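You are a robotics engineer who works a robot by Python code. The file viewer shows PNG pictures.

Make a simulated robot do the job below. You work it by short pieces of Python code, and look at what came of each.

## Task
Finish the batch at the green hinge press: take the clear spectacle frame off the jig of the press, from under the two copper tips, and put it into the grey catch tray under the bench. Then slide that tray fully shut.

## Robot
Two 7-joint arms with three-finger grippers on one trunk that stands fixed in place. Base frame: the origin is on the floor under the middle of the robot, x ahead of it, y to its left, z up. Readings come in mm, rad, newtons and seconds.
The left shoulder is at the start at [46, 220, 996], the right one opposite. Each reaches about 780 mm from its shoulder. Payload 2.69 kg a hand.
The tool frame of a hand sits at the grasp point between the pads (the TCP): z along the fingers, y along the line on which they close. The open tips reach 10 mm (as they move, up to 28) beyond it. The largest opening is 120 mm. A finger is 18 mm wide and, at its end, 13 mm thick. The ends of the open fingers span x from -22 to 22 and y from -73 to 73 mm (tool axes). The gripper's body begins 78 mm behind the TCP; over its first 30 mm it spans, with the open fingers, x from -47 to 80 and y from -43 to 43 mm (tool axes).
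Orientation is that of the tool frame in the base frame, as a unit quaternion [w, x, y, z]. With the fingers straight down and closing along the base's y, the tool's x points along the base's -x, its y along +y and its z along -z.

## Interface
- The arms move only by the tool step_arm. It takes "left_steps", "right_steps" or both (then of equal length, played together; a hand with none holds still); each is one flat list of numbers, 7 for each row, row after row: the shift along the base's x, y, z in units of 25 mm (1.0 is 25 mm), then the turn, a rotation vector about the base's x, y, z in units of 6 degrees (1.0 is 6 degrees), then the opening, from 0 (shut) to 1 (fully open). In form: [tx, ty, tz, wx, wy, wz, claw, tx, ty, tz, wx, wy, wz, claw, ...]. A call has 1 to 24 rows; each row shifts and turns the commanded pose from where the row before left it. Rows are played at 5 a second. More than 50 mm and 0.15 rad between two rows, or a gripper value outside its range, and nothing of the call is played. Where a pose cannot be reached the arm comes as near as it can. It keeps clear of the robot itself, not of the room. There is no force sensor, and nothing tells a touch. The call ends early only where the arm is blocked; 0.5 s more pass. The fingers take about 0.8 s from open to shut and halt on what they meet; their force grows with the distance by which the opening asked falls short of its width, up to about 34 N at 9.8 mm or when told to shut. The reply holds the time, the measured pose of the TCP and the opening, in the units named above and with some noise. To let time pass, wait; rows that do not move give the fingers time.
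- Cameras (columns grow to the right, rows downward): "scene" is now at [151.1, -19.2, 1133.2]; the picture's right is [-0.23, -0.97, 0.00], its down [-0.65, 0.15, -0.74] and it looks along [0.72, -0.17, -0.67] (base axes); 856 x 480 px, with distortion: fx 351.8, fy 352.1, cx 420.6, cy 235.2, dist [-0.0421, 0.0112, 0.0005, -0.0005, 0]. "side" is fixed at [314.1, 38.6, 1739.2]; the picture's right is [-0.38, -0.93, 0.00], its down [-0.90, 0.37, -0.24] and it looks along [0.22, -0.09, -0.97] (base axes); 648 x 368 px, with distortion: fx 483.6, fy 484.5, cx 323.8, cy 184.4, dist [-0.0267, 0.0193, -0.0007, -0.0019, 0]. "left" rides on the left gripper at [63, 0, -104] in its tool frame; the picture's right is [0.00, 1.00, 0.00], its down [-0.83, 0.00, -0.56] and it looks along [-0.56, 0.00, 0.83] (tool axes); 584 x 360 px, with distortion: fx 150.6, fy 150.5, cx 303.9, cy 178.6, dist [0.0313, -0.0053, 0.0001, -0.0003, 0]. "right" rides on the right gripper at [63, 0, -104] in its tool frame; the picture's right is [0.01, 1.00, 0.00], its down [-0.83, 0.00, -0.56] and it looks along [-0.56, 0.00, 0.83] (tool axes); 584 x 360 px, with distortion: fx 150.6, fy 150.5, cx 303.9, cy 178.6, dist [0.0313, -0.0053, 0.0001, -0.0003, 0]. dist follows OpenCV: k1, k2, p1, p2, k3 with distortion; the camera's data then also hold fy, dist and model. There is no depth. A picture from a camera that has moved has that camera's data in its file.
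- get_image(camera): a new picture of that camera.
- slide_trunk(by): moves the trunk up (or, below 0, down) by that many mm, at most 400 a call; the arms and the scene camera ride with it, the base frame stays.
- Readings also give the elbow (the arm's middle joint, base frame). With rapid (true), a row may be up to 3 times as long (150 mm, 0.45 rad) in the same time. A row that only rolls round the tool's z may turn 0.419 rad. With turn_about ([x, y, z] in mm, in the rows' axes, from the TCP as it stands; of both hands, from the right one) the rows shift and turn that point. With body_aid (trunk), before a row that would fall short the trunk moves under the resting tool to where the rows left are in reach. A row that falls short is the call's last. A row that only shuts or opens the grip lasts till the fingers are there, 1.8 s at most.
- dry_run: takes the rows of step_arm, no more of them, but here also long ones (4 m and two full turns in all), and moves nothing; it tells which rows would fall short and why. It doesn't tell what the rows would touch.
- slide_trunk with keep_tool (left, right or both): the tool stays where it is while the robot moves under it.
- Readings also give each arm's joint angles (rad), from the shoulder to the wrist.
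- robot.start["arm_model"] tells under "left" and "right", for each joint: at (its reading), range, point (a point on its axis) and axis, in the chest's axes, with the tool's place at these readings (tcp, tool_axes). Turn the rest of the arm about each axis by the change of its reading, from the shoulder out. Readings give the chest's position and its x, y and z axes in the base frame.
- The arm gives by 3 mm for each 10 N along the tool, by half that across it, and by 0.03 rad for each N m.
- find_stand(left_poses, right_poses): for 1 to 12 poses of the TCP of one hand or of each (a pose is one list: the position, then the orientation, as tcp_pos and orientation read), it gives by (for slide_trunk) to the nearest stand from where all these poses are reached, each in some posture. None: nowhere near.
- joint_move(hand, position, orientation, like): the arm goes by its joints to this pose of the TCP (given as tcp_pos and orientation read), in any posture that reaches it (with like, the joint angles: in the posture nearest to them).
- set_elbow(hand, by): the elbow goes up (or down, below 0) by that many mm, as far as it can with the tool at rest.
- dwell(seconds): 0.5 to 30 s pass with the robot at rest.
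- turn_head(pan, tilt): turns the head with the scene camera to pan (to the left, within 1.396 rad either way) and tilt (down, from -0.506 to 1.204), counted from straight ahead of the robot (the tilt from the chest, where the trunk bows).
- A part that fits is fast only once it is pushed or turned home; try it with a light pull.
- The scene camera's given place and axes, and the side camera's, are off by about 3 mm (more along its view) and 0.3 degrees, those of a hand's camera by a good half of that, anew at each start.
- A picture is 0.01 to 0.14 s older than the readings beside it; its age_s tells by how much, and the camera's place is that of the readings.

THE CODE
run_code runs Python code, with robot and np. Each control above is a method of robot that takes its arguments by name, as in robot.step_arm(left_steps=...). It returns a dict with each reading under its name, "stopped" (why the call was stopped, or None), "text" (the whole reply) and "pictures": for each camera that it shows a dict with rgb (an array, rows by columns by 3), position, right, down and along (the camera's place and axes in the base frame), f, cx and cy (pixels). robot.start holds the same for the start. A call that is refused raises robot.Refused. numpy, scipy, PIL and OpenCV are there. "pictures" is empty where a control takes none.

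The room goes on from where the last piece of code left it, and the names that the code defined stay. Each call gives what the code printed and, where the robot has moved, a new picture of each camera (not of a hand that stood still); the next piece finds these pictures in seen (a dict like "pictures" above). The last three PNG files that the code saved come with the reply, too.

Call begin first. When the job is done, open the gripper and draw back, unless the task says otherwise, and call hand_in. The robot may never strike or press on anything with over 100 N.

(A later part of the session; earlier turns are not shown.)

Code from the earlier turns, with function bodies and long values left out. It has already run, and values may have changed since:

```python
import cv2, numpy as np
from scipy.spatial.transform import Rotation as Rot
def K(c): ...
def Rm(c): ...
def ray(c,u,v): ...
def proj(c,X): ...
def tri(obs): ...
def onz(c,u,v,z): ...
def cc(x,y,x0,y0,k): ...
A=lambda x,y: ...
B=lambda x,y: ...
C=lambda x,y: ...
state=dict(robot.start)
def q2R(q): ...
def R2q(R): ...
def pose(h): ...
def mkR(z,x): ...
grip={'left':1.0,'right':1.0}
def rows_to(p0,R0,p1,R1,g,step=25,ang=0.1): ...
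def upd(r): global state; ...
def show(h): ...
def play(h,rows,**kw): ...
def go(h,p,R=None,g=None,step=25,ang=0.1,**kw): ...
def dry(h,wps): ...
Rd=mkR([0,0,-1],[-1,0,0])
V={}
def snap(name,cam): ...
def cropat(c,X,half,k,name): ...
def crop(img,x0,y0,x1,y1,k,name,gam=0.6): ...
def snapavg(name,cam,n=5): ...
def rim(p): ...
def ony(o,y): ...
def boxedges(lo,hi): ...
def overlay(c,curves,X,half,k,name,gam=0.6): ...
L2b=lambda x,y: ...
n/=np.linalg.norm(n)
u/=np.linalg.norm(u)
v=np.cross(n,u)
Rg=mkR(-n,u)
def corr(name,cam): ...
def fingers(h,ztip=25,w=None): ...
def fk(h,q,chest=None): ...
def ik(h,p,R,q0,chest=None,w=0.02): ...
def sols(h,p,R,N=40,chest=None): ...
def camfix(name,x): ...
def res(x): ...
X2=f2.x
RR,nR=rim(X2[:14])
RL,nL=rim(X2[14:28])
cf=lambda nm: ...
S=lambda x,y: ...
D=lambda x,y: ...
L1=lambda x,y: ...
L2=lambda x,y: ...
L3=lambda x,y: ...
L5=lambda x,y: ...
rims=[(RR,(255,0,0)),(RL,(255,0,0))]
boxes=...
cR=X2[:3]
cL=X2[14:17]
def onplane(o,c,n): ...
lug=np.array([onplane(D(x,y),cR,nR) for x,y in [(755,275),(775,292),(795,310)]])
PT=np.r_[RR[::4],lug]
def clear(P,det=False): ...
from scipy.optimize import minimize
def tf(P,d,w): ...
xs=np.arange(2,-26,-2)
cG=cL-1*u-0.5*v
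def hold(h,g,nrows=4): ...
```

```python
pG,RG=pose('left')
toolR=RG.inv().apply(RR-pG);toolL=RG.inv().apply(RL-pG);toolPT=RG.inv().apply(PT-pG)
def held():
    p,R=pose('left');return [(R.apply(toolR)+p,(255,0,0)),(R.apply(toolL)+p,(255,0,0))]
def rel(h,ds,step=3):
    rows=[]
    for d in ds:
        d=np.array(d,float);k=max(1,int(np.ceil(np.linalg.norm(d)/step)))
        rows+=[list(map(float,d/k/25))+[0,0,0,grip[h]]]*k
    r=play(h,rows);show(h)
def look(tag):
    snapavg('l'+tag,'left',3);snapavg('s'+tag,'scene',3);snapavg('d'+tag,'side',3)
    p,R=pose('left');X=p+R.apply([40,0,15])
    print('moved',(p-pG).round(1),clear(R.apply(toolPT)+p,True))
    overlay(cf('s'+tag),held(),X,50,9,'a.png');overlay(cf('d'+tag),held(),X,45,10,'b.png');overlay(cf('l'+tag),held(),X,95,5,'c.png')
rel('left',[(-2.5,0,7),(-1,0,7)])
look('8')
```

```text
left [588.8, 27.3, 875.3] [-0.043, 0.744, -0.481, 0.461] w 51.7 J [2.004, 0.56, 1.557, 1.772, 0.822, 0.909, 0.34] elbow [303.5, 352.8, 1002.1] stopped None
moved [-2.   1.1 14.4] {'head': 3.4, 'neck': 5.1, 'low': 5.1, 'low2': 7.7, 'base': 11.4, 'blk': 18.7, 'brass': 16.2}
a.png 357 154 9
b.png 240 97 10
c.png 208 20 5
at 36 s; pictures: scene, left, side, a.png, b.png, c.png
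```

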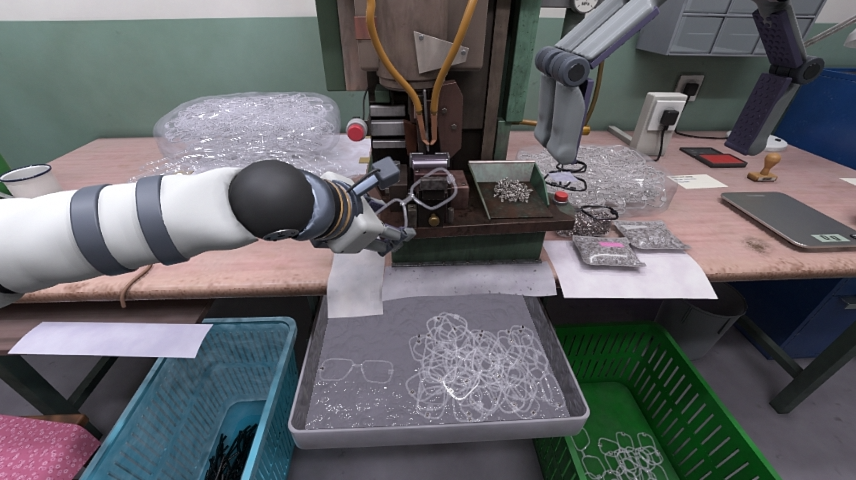

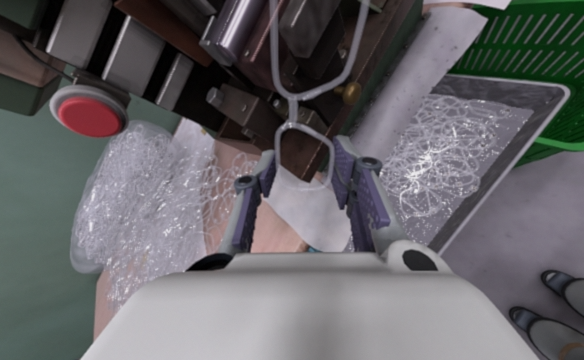

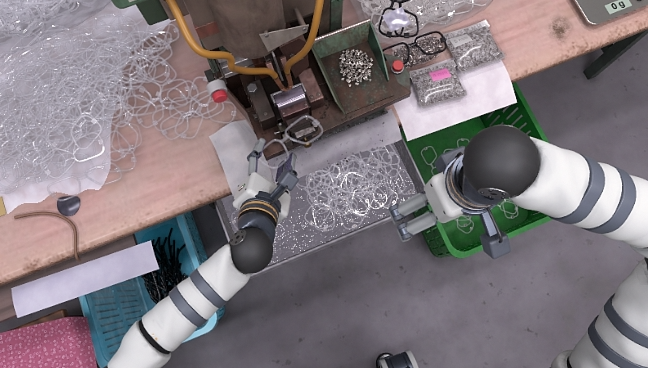

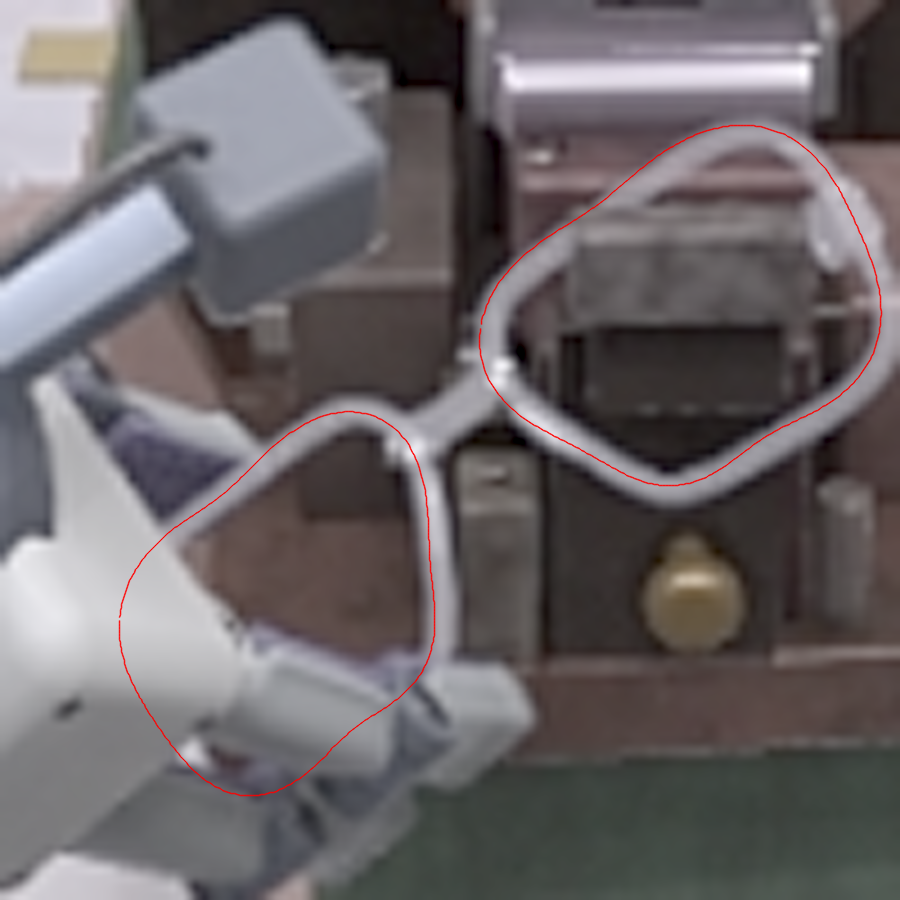

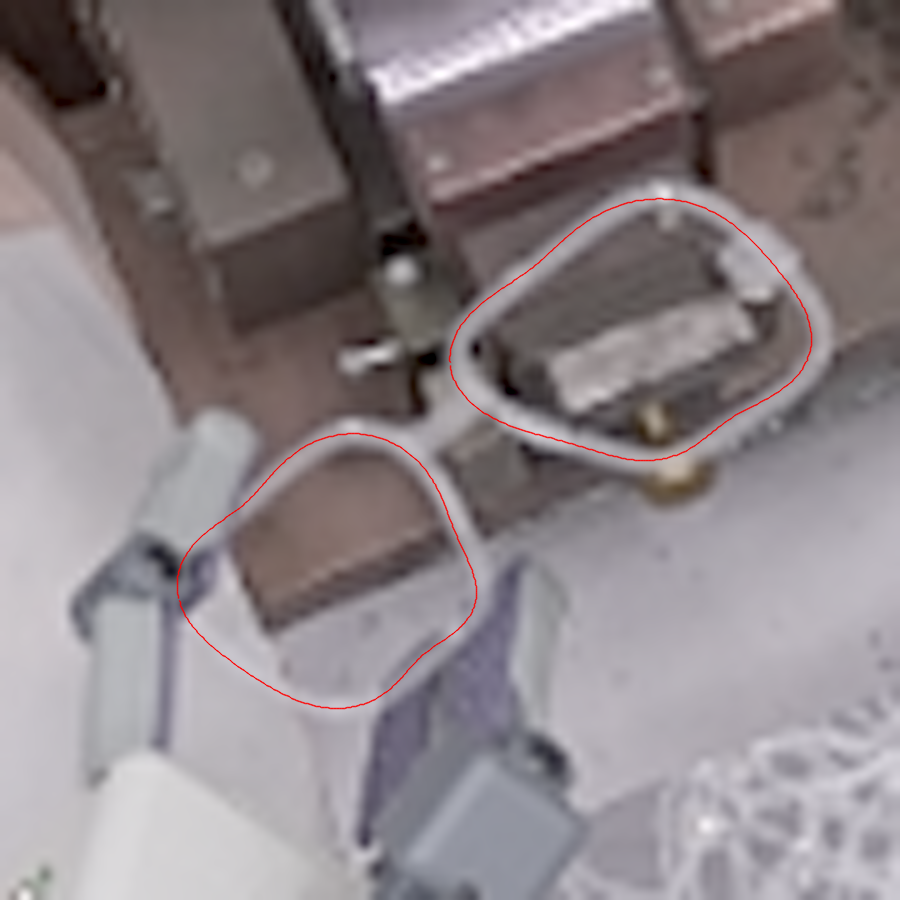

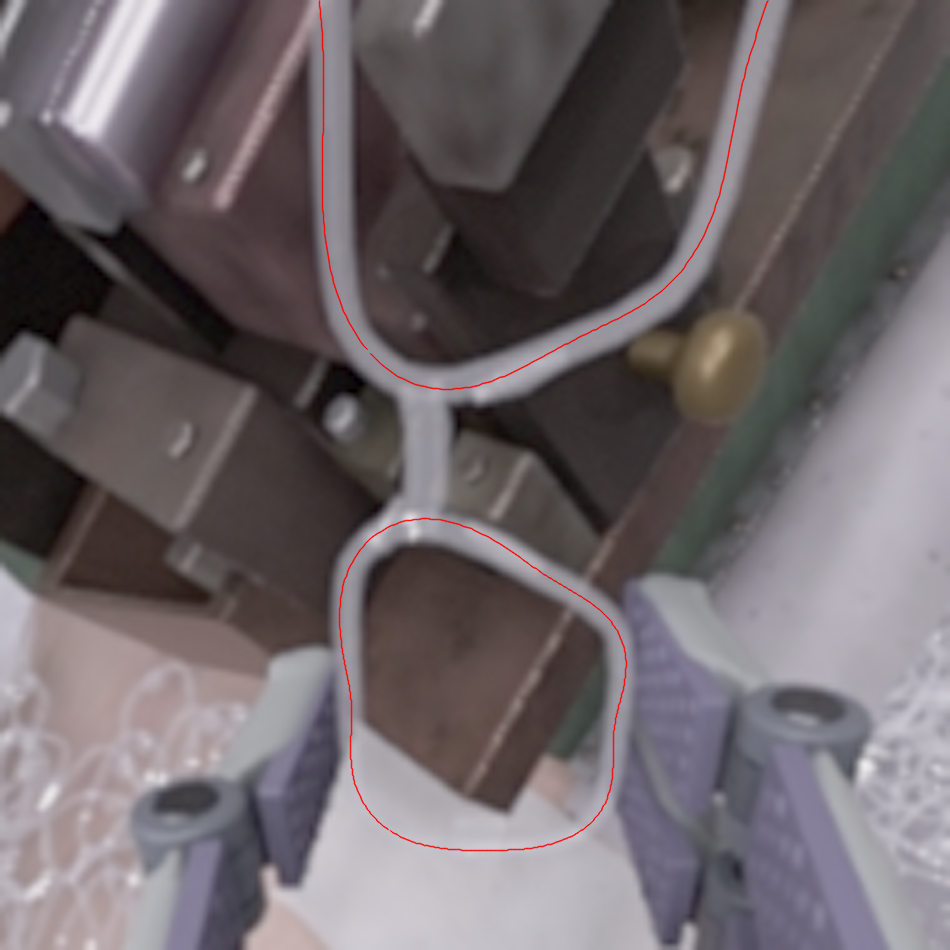

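```python
rel('left',[(-4,-0.5,3.5),(-4,0,5),(-2,0.5,6)])
look('9')
```

```text
left [579.2, 26.3, 889.1] [-0.043, 0.744, -0.481, 0.461] w 51.7 J [2.037, 0.578, 1.567, 1.82, 0.846, 0.948, 0.353] elbow [304.0, 356.2, 1011.8] stopped None
moved [-11.6   0.1  28.2] {'head': 6.8, 'neck': 6.3, 'low': 15.2, 'low2': 14.9, 'base': 24.8, 'blk': 30.2, 'brass': 30.7}
a.png 358 149 9
b.png 242 99 10
c.png 208 20 5
at 38 s; pictures: scene, left, side, a.png, b.png, c.png
```

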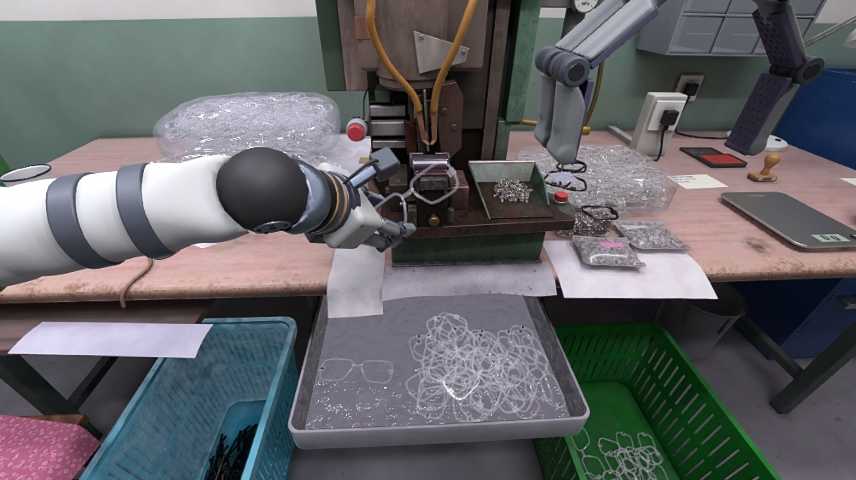

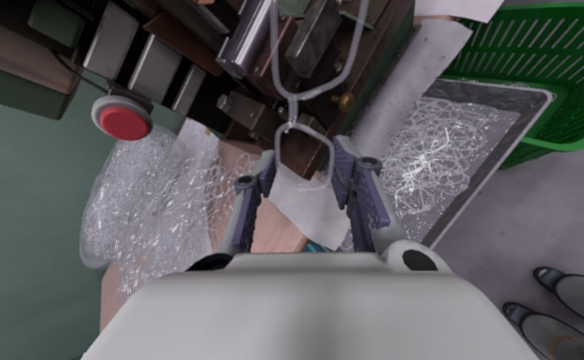

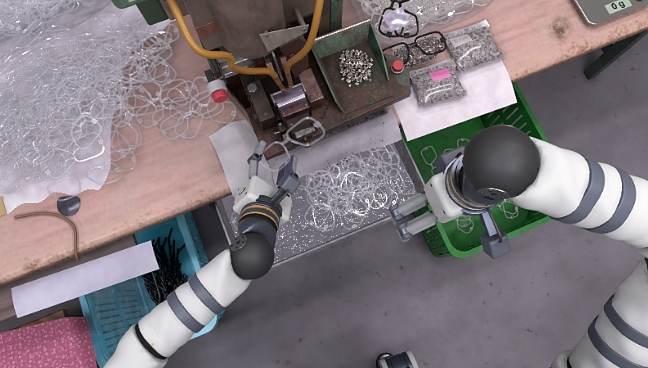

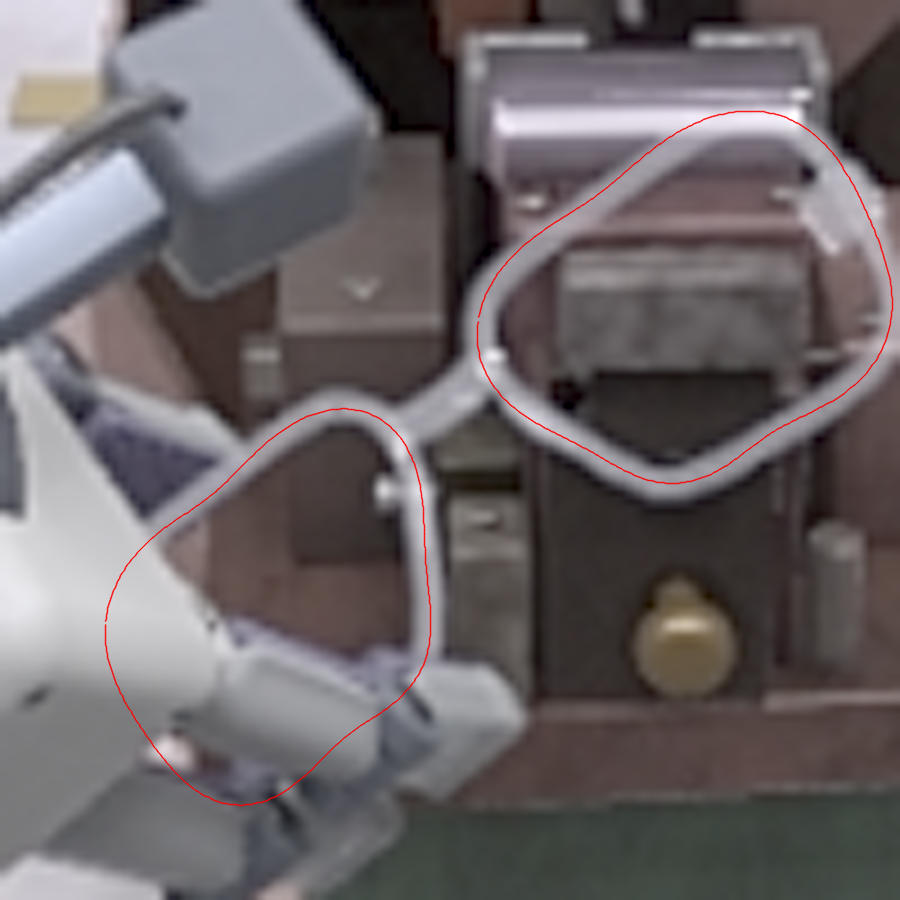

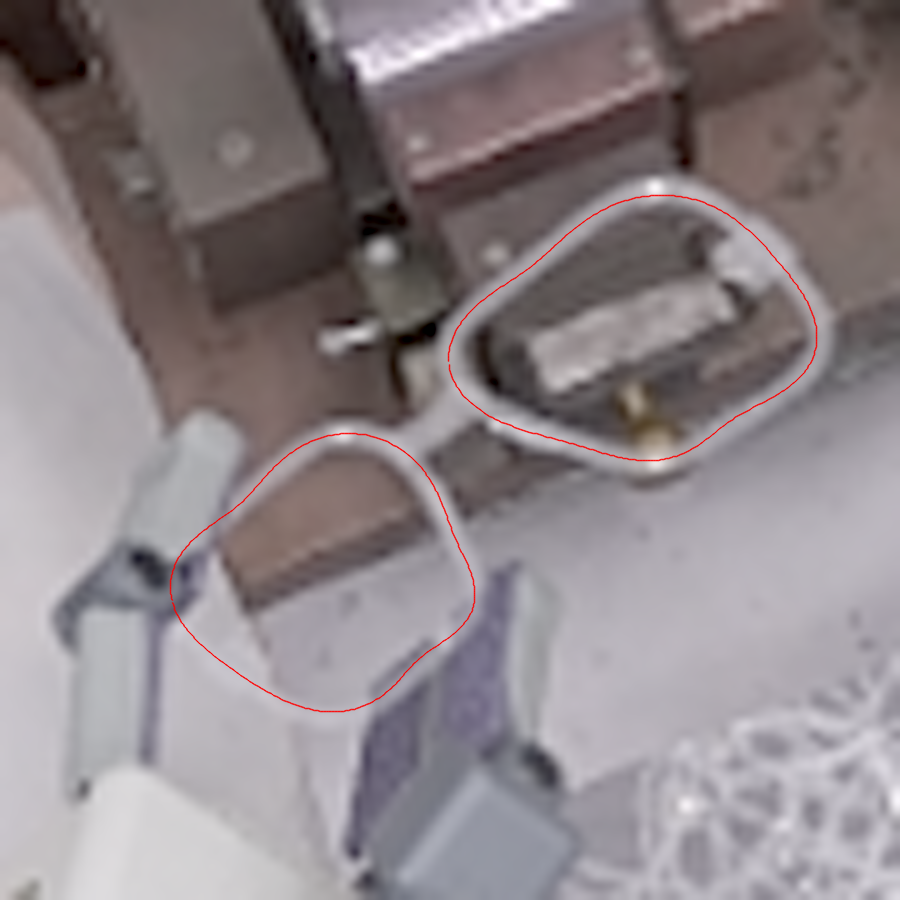

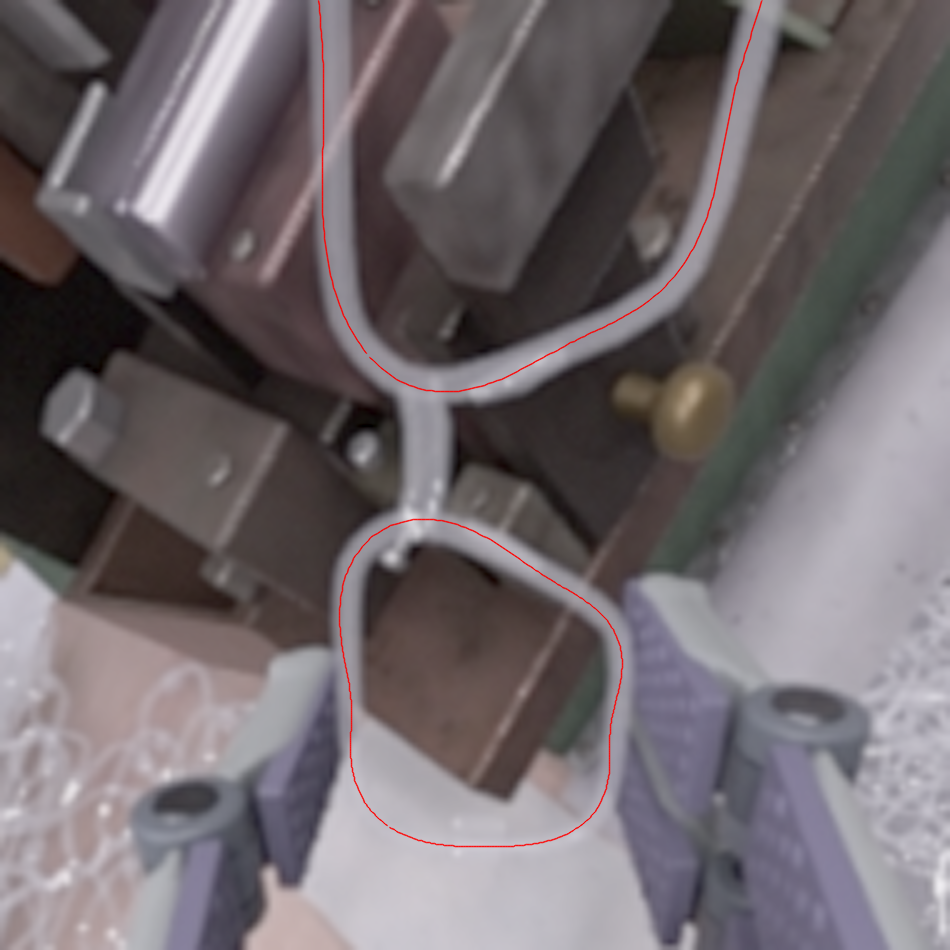

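```python
p,R=pose('left')
for d in [(-4,4,4),(-9,8,9),(-18,12,17),(-35,18,30)]: print(d,round(clear(R.apply(toolPT)+p+np.array(d)),1))
rel('left',[(-4,4,4),(-5,4,5),(-9,4,8)])
rel('left',[(-17,6,13),(-55,10,10)],step=10)
look('10')
```

```text
(-4, 4, 4) 6.7
(-9, 8, 9) 9.7
(-18, 12, 17) 19.0
(-35, 18, 30) 36.7
left [560.5, 37.0, 905.8] [-0.044, 0.745, -0.481, 0.46] w 51.7 J [2.075, 0.635, 1.58, 1.911, 0.881, 0.988, 0.365] elbow [295.5, 369.9, 1022.0] stopped None
left [487.8, 54.9, 930.9] [-0.044, 0.745, -0.481, 0.461] w 51.7 J [2.149, 0.768, 1.628, 2.225, 0.915, 1.145, 0.489] elbow [272.6, 402.7, 1033.8] stopped None
moved [-103.    28.7   70. ] {'head': 85.8, 'neck': 100.5, 'low': 117.2, 'low2': 115.0, 'base': 127.4, 'blk': 133.6, 'brass': 122.8}
a.png 333 155 9
b.png 244 145 10
c.png 210 19 5
at 43 s; pictures: scene, left, side, a.png, b.png, c.png
```

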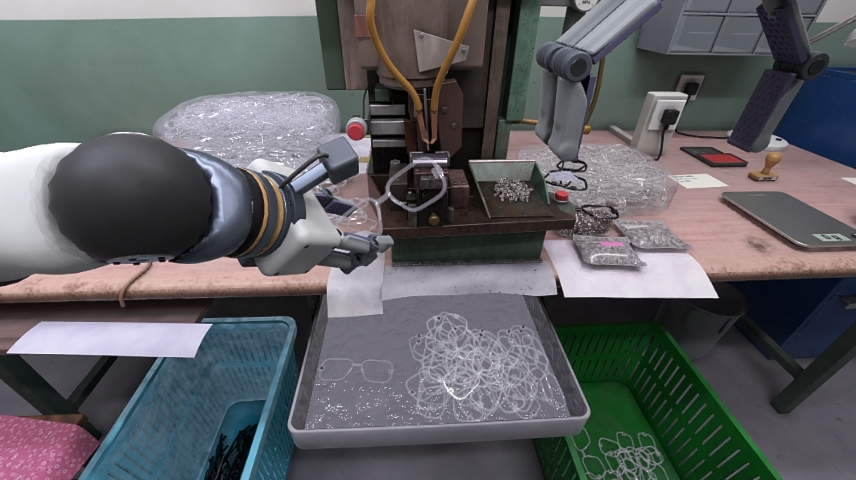

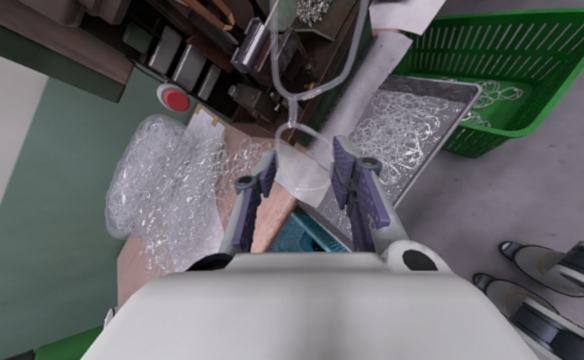

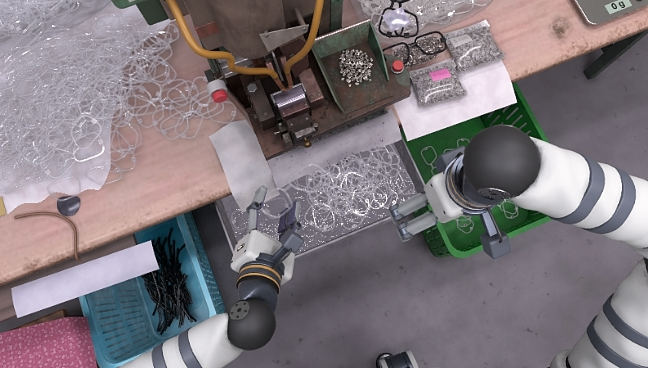

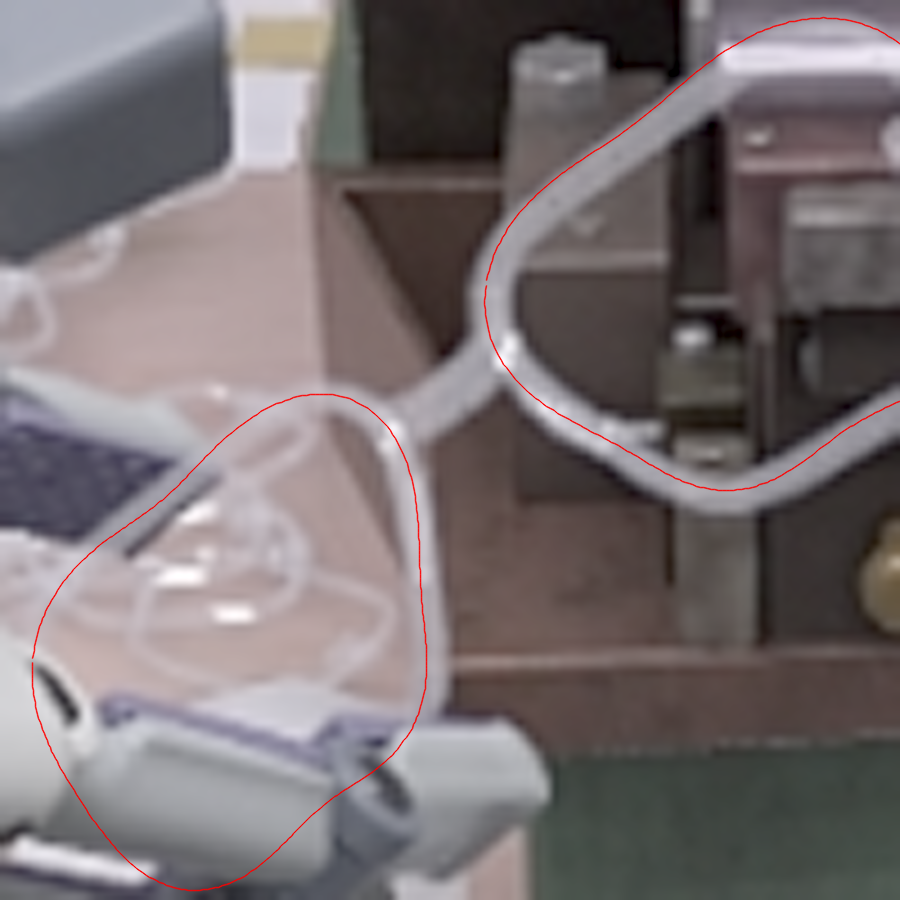

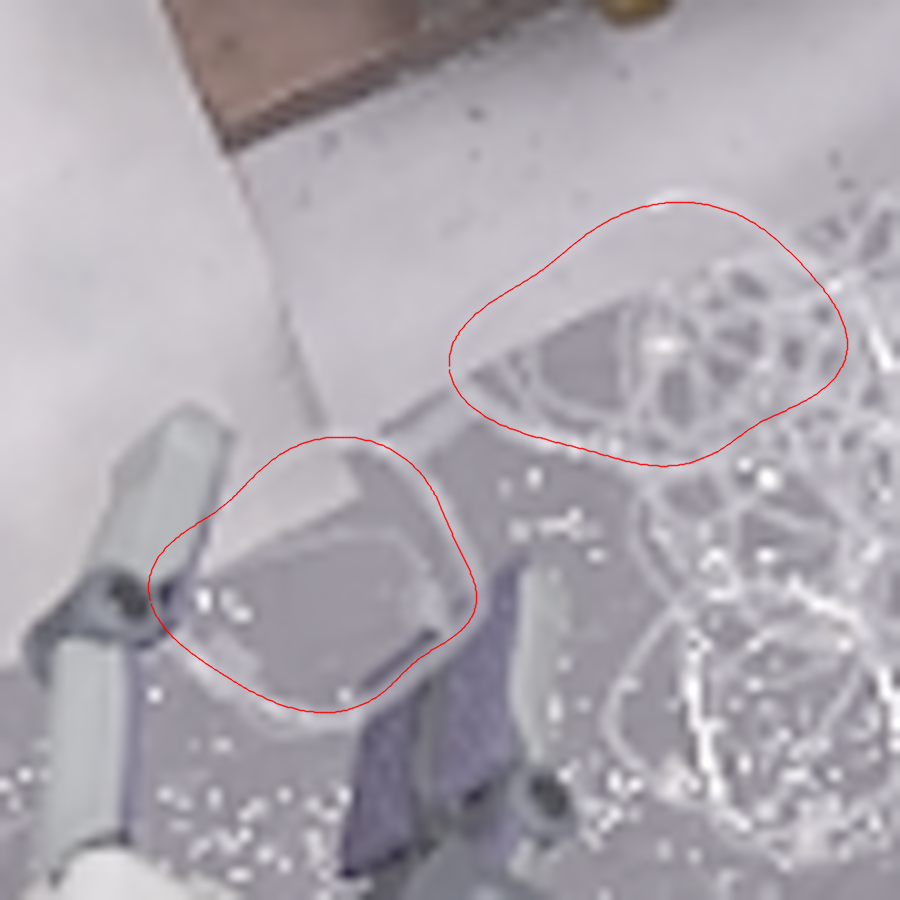

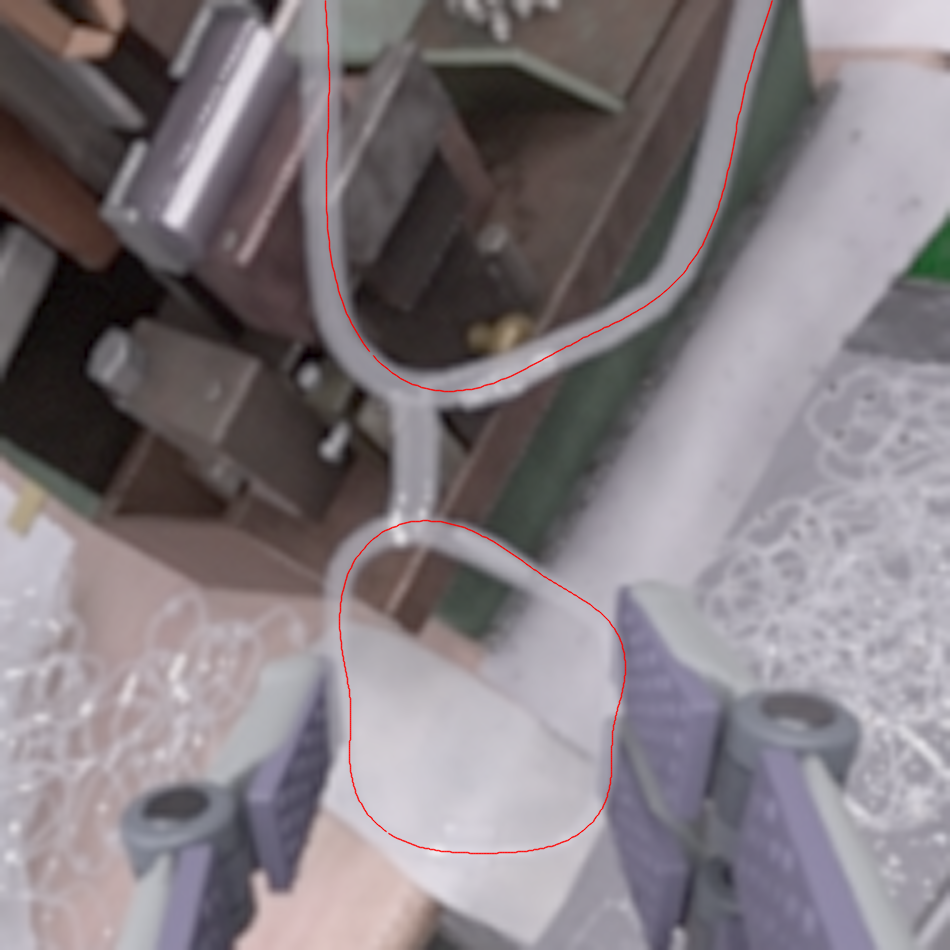

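```python
Rdrop=mkR([np.sin(np.radians(14)),0,-np.cos(np.radians(14))],[0,-1,0])
ps=[[440,110,850],[470,115,700],[515,120,560]]
print(robot.find_stand(left_poses=[list(map(float,p))+R2q(Rdrop) for p in ps[1:]])['text'])
Rpush=mkR([1,0,-0.3],[0,0,1])
print(robot.find_stand(left_poses=[list(map(float,p))+R2q(Rpush) for p in [[400,-50,560],[720,-50,560]]])['text'])
dry('left',[(ps[0],Rdrop)])
dry('left',[(ps[0],Rdrop),(ps[1],Rdrop),(ps[2],Rdrop)])
print(ik('left',np.array(ps[0]),Rdrop,np.array(state['left_joint angles'])))
dry('right',[([330,-330,1075],Rd)])
```

```text
by: -100.0
by: -200.0
every row is in reach
every row is in reach
(array([ 2.17394332,  0.60910549,  1.58379847,  1.93322419,  1.52022929,
        1.5690372 , -0.24698887]), np.float64(7.137596458169729e-06))
right hand would fall short: row 1 (row 1: joint 1, 6 at its end (1 is at the shoulder); short by 64.0 mm and 0.0 rad; another posture of the arm reaches the last pose; with body_aid the robot looks for a place from which the rows are in reach)
at 43 s; pictures: scene, side
```

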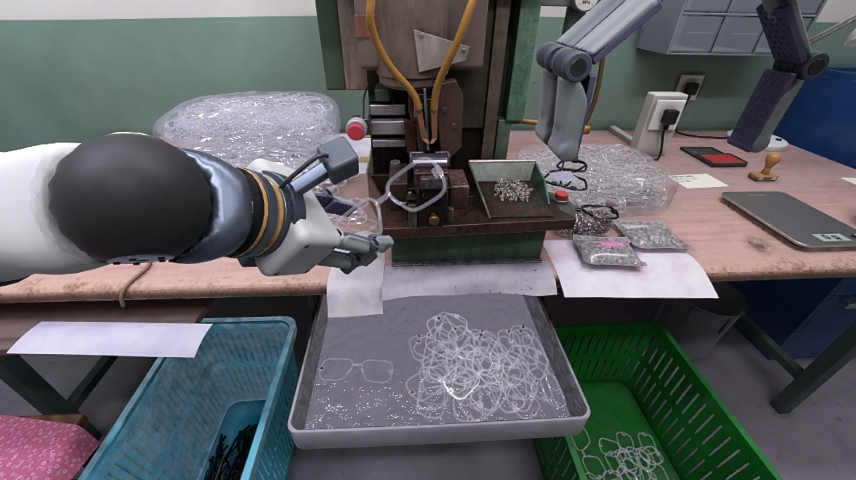

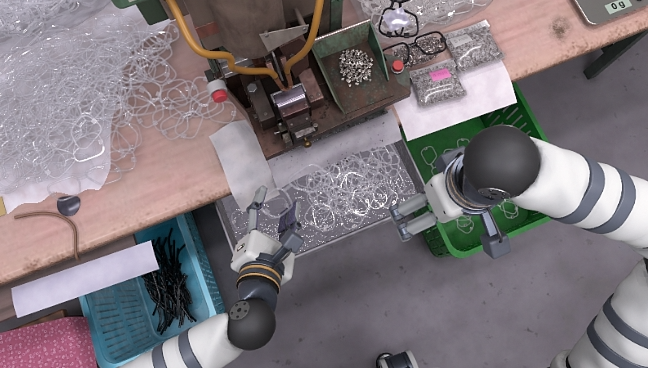

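```python
go('left',[470,110,900],Rdrop,step=15,ang=0.07)
r=robot.slide_trunk(by=-150);upd(r);print(r['text'])
upd(robot.turn_head(pan=0.0,tilt=0.6))
snapavg('l11','left',3);snapavg('s11','scene',3);snapavg('d11','side',3)
print(V['s11']['position'],V['s11']['along'])
```

```text
left [468.8, 109.0, 897.8] [0.086, -0.701, 0.703, -0.085] w 51.7 J [2.334, 0.55, 1.52, 1.742, 1.662, 1.562, -0.382] elbow [296.4, 351.0, 1081.3] stopped None
clock: 48.6
left_tcp_pos: [470.6, 109.2, 749.1]
left_orientation: [0.086, -0.701, 0.703, -0.085]
left_gripper_width: 51.7
left_joint angles: [2.705, 0.572, 1.356, 1.866, 1.761, 1.443, -0.314]
left_elbow: [303.9, 352.2, 964.9]
right_tcp_pos: [370.5, -167.6, 925.1]
right_orientation: [0.0, -0.001, 1.0, 0.0]
right_gripper_width: 119.8
right_joint angles: [2.971, 0.654, 1.606, 1.635, -0.881, -1.993, 1.145]
right_elbow: [251.4, -373.7, 1017.5]
trunk travel left (down, up): [-215.0, 223.0]
chest position: [58.6, -0.5, 857.0]
chest axes: [[0.8071, 0.0, -0.5904], [0.0, 1.0, 0.0], [0.5904, 0.0, 0.8071]]
head pan, tilt: [-0.051, 0.602]
[202.9   0.  987.4] [ 8.245e-01  1.000e-04 -5.659e-01]
at 50 s; pictures: scene, right, left, side
```

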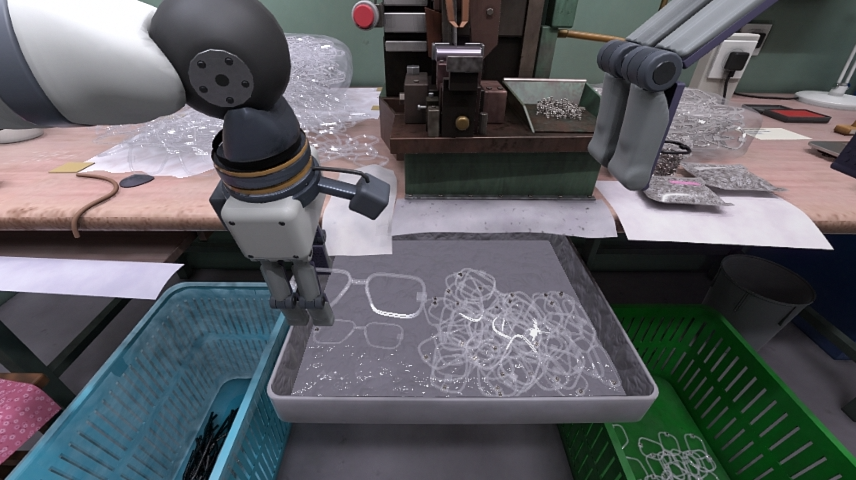

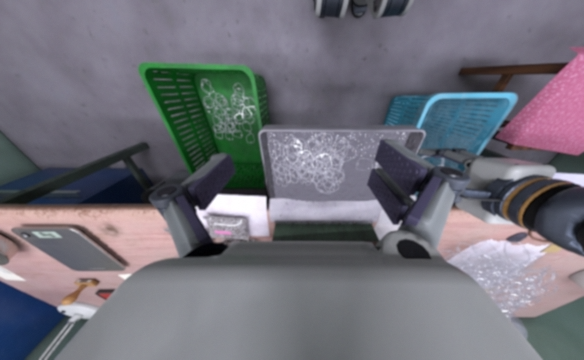

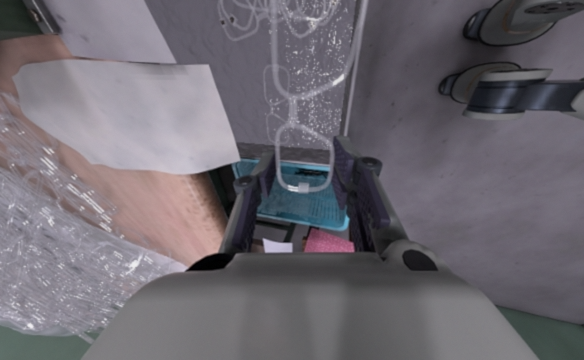

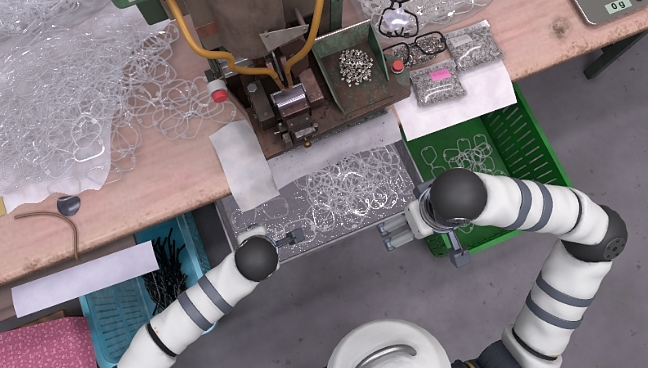

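```python
crop(V['s11']['rgb'],250,215,470,435,5,'a.png',0.9)
crop(V['s2']['rgb'],270,280,450,460,6,'b.png',0.9)
crop(V['l11']['rgb'],200,0,400,200,5,'c.png',0.9)
```

```text
at 50 s; pictures: a.png, b.png, c.png
```

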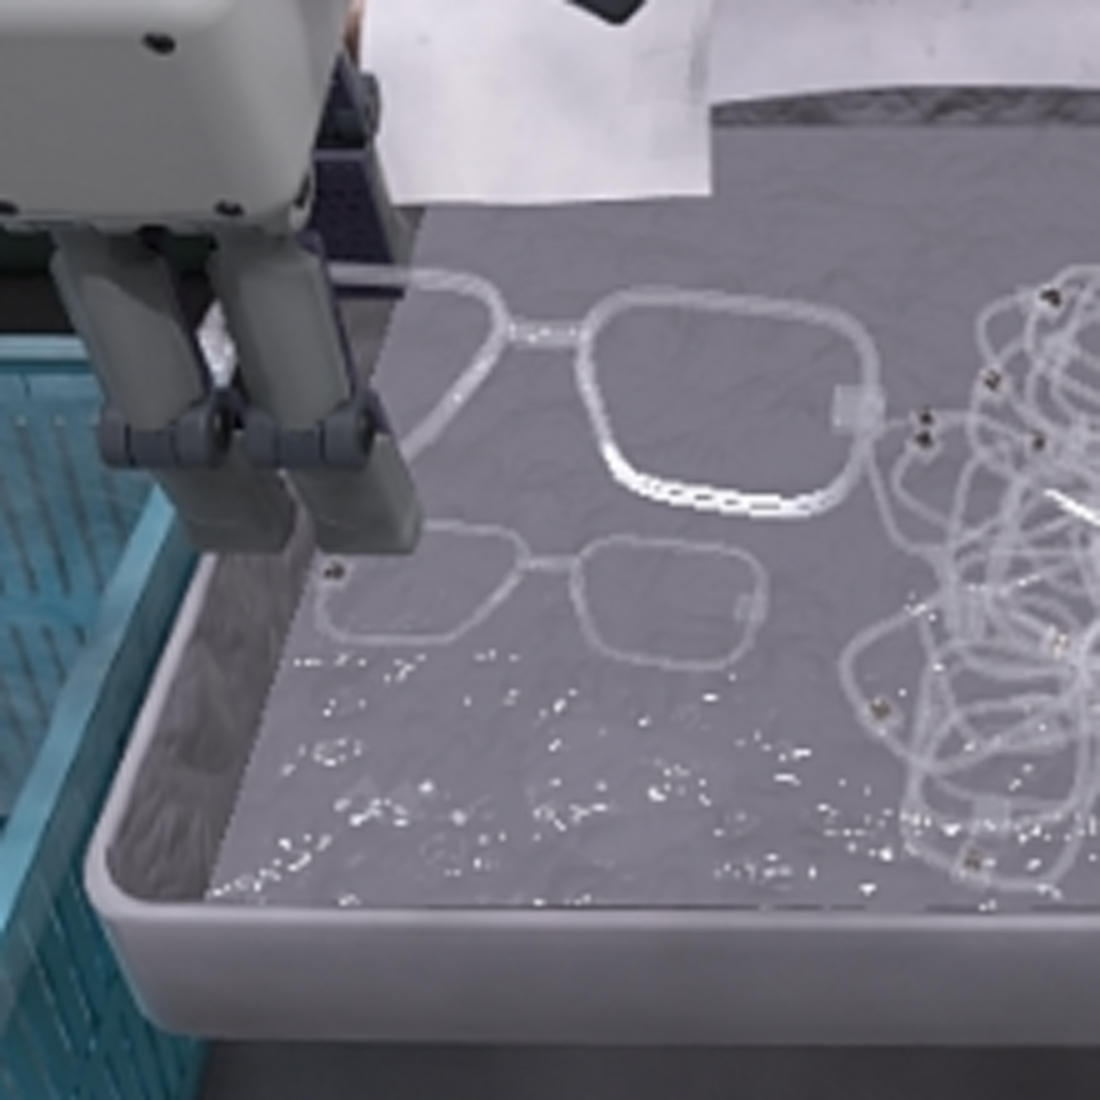

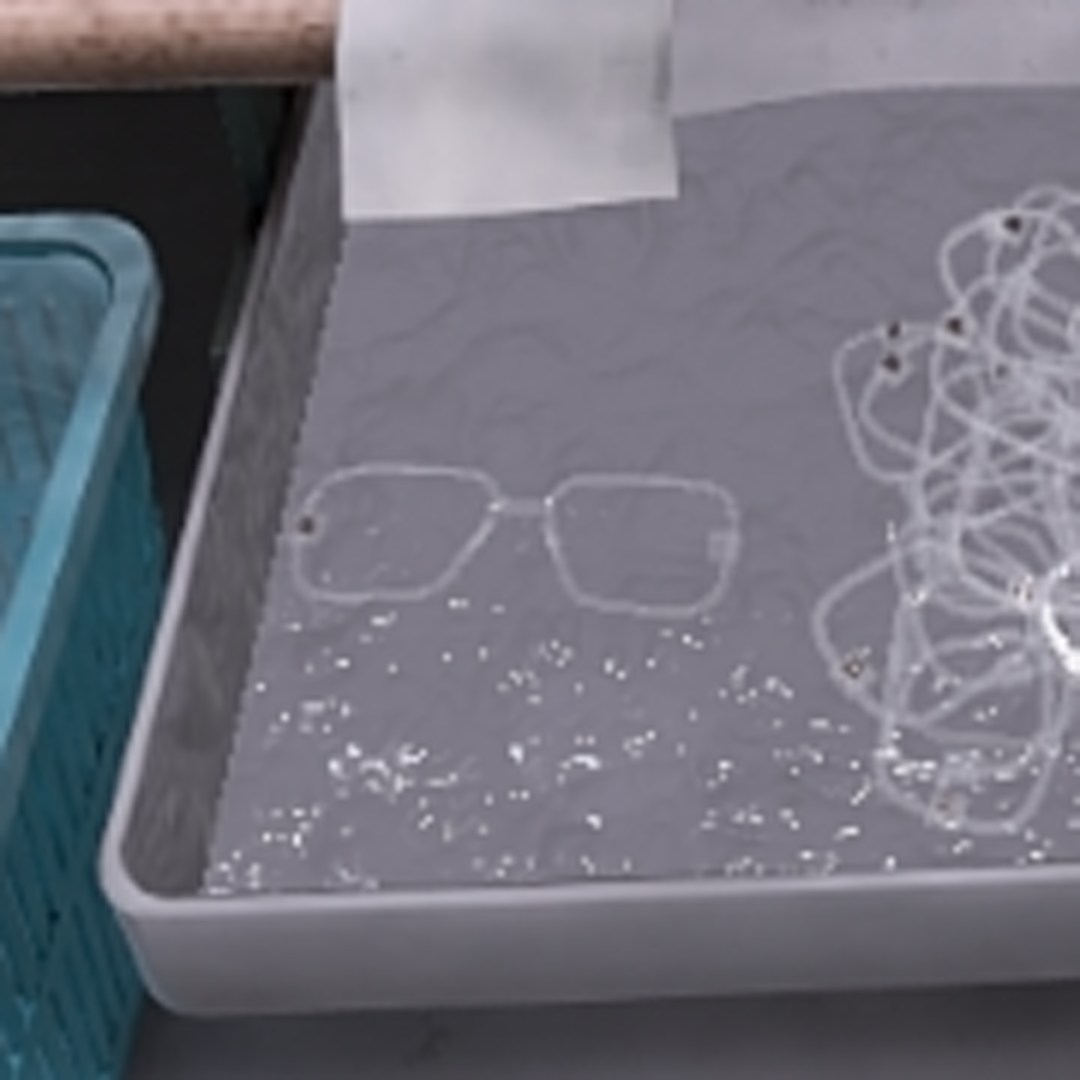

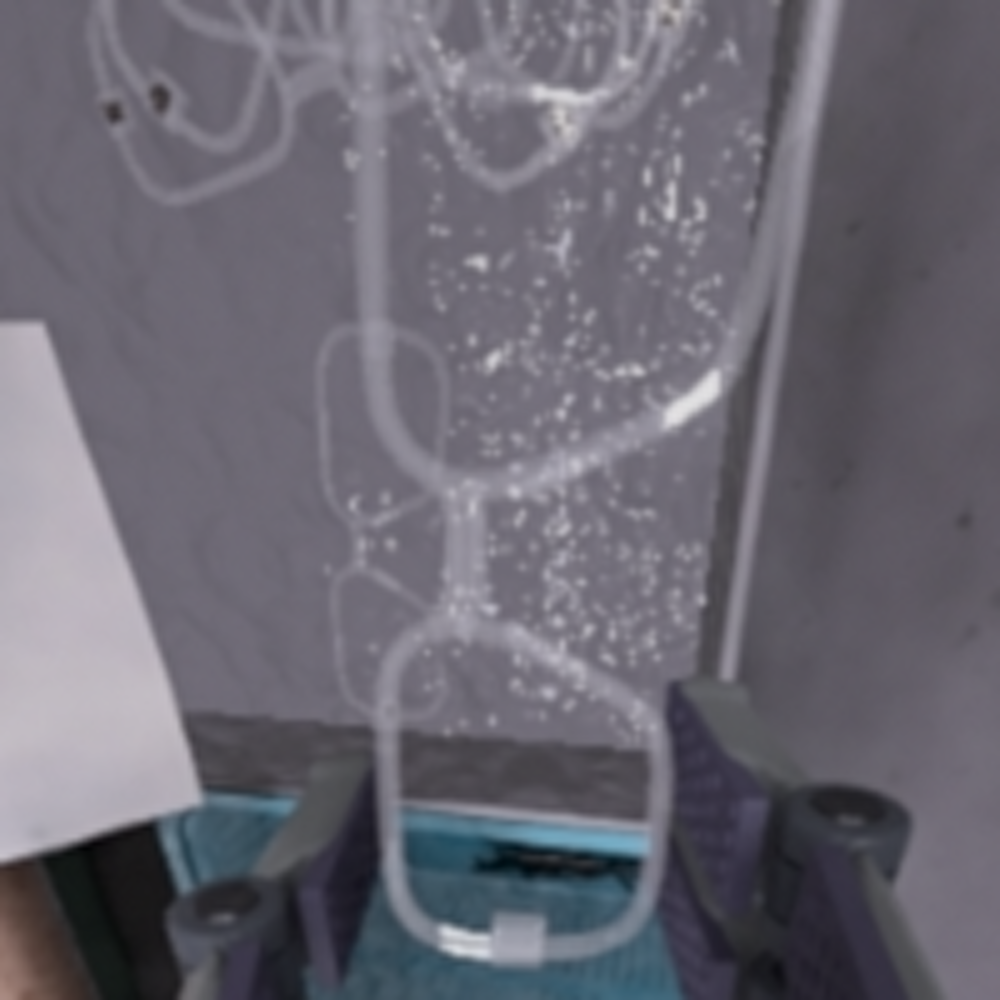

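```python
a11=lambda x,y:(cf('s11'),*cc(x,y,250,215,5))
a2=lambda x,y:(cf('s2'),*cc(x,y,270,280,6))
c11=lambda x,y:(cf('l11'),*cc(x,y,200,0,5))
for k,v_ in {'lying bridge':[a11(548,563),a2(520,507),c11(360,548)],
'lying lug':[a11(750,607),a2(722,545)],
'hinge1':[a11(925,418),a2(895,330),c11(113,112)],
'hinge2':[a11(880,710),a2(853,665),c11(563,120)],
'pile corner':[a11(845,668),a2(820,622),c11(500,185)],
'rim corner':[a11(100,893),a2(115,895),(cf('d2'),243,275)],
'paper FR':[a11(710,195),a2(678,197),c11(45,322)],
'paper FL':[a2(345,220),c11(202,805)]}.items(): print(k,*tri(v_))
for z in (575,580): print(z,onz(*a11(600,915),z),onz(*a2(600,885),z),onz(*c11(770,400),z),onz(*c11(728,670),z),onz(*a11(160,670),z),onz(*c11(550,822),z))
for z in (535,540,545): print(z,onz(*a11(250,760),z),onz(*c11(550,742),z),onz(*c11(712,560),z),onz(*a11(900,125),z))
```

```text
lying bridge [584.9  98.6 546.2] [0.9, 1.1, 0.4]
lying lug [581.4  34.  528.3] [0.5, 0.5]
hinge1 [656.1 -25.5 540.2] [0.2, 1.2, 1.0]
hinge2 [497.5  -6.9 589.4] [0.8, 1.1, 0.6]
pile corner [515.6   2.5 583.1] [0.6, 1.0, 0.9]
rim corner [443.9 185.2 586.9] [1.1, 0.4, 0.8]
paper FR [560.4  37.  712.9] [0.6, 1.4, 1.8]
paper FL [550.4 122.9 719.3] [1.2, 1.2]
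575 [446.8  62.7 575. ] [447.5  61.7 575. ] [437.5  50.4 575. ] [437.6 128.2 575. ] [519.6 196.2 575. ] [500.  195.8 575. ]
580 [443.8  61.9 580. ] [445.   61.1 580. ] [437.6  50.4 580. ] [437.8 126.7 580. ] [515.7 193.8 580. ] [499. 193. 580.]
535 [518.4 178.2 535. ] [508.7 177.3 535. ] [448.3 100.1 535. ] [844.1 -20.7 535. ]
540 [514.9 176.2 540. ] [507.7 175.2 540. ] [448.3  99.2 540. ] [837.  -20.4 540. ]
545 [511.5 174.2 545. ] [506.7 173.1 545. ] [448.2  98.4 545. ] [829.9 -20.2 545. ]
at 50 s; pictures: none, as the robot has not moved
```

```python
Rdrop=mkR([np.sin(np.radians(8)),0,-np.cos(np.radians(8))],[0,-1,0])
dry('left',[([490,130,690],Rdrop),([508,131,576],Rdrop)])
go('left',[490,130,690],Rdrop,step=15)
go('left',[506,131,615],Rdrop,step=10)
snapavg('l12','left',3);snapavg('s12','scene',3)
crop(V['s12']['rgb'],250,215,470,435,5,'a.png',0.9)
crop(V['l12']['rgb'],180,0,430,250,4,'c.png',0.9)
```

```text
every row is in reach
left [488.0, 130.2, 690.6] [-0.048, 0.705, -0.705, 0.053] w 51.7 J [2.578, 0.593, 1.29, 1.772, 1.735, 1.384, -0.433] elbow [315.4, 361.6, 931.8] stopped None
left [507.0, 131.8, 612.7] [0.052, -0.705, 0.706, -0.047] w 51.7 J [2.435, 0.546, 1.206, 1.698, 1.611, 1.253, -0.44] elbow [331.7, 350.2, 898.4] stopped None
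at 53 s; pictures: scene, left, side, a.png, c.png
```

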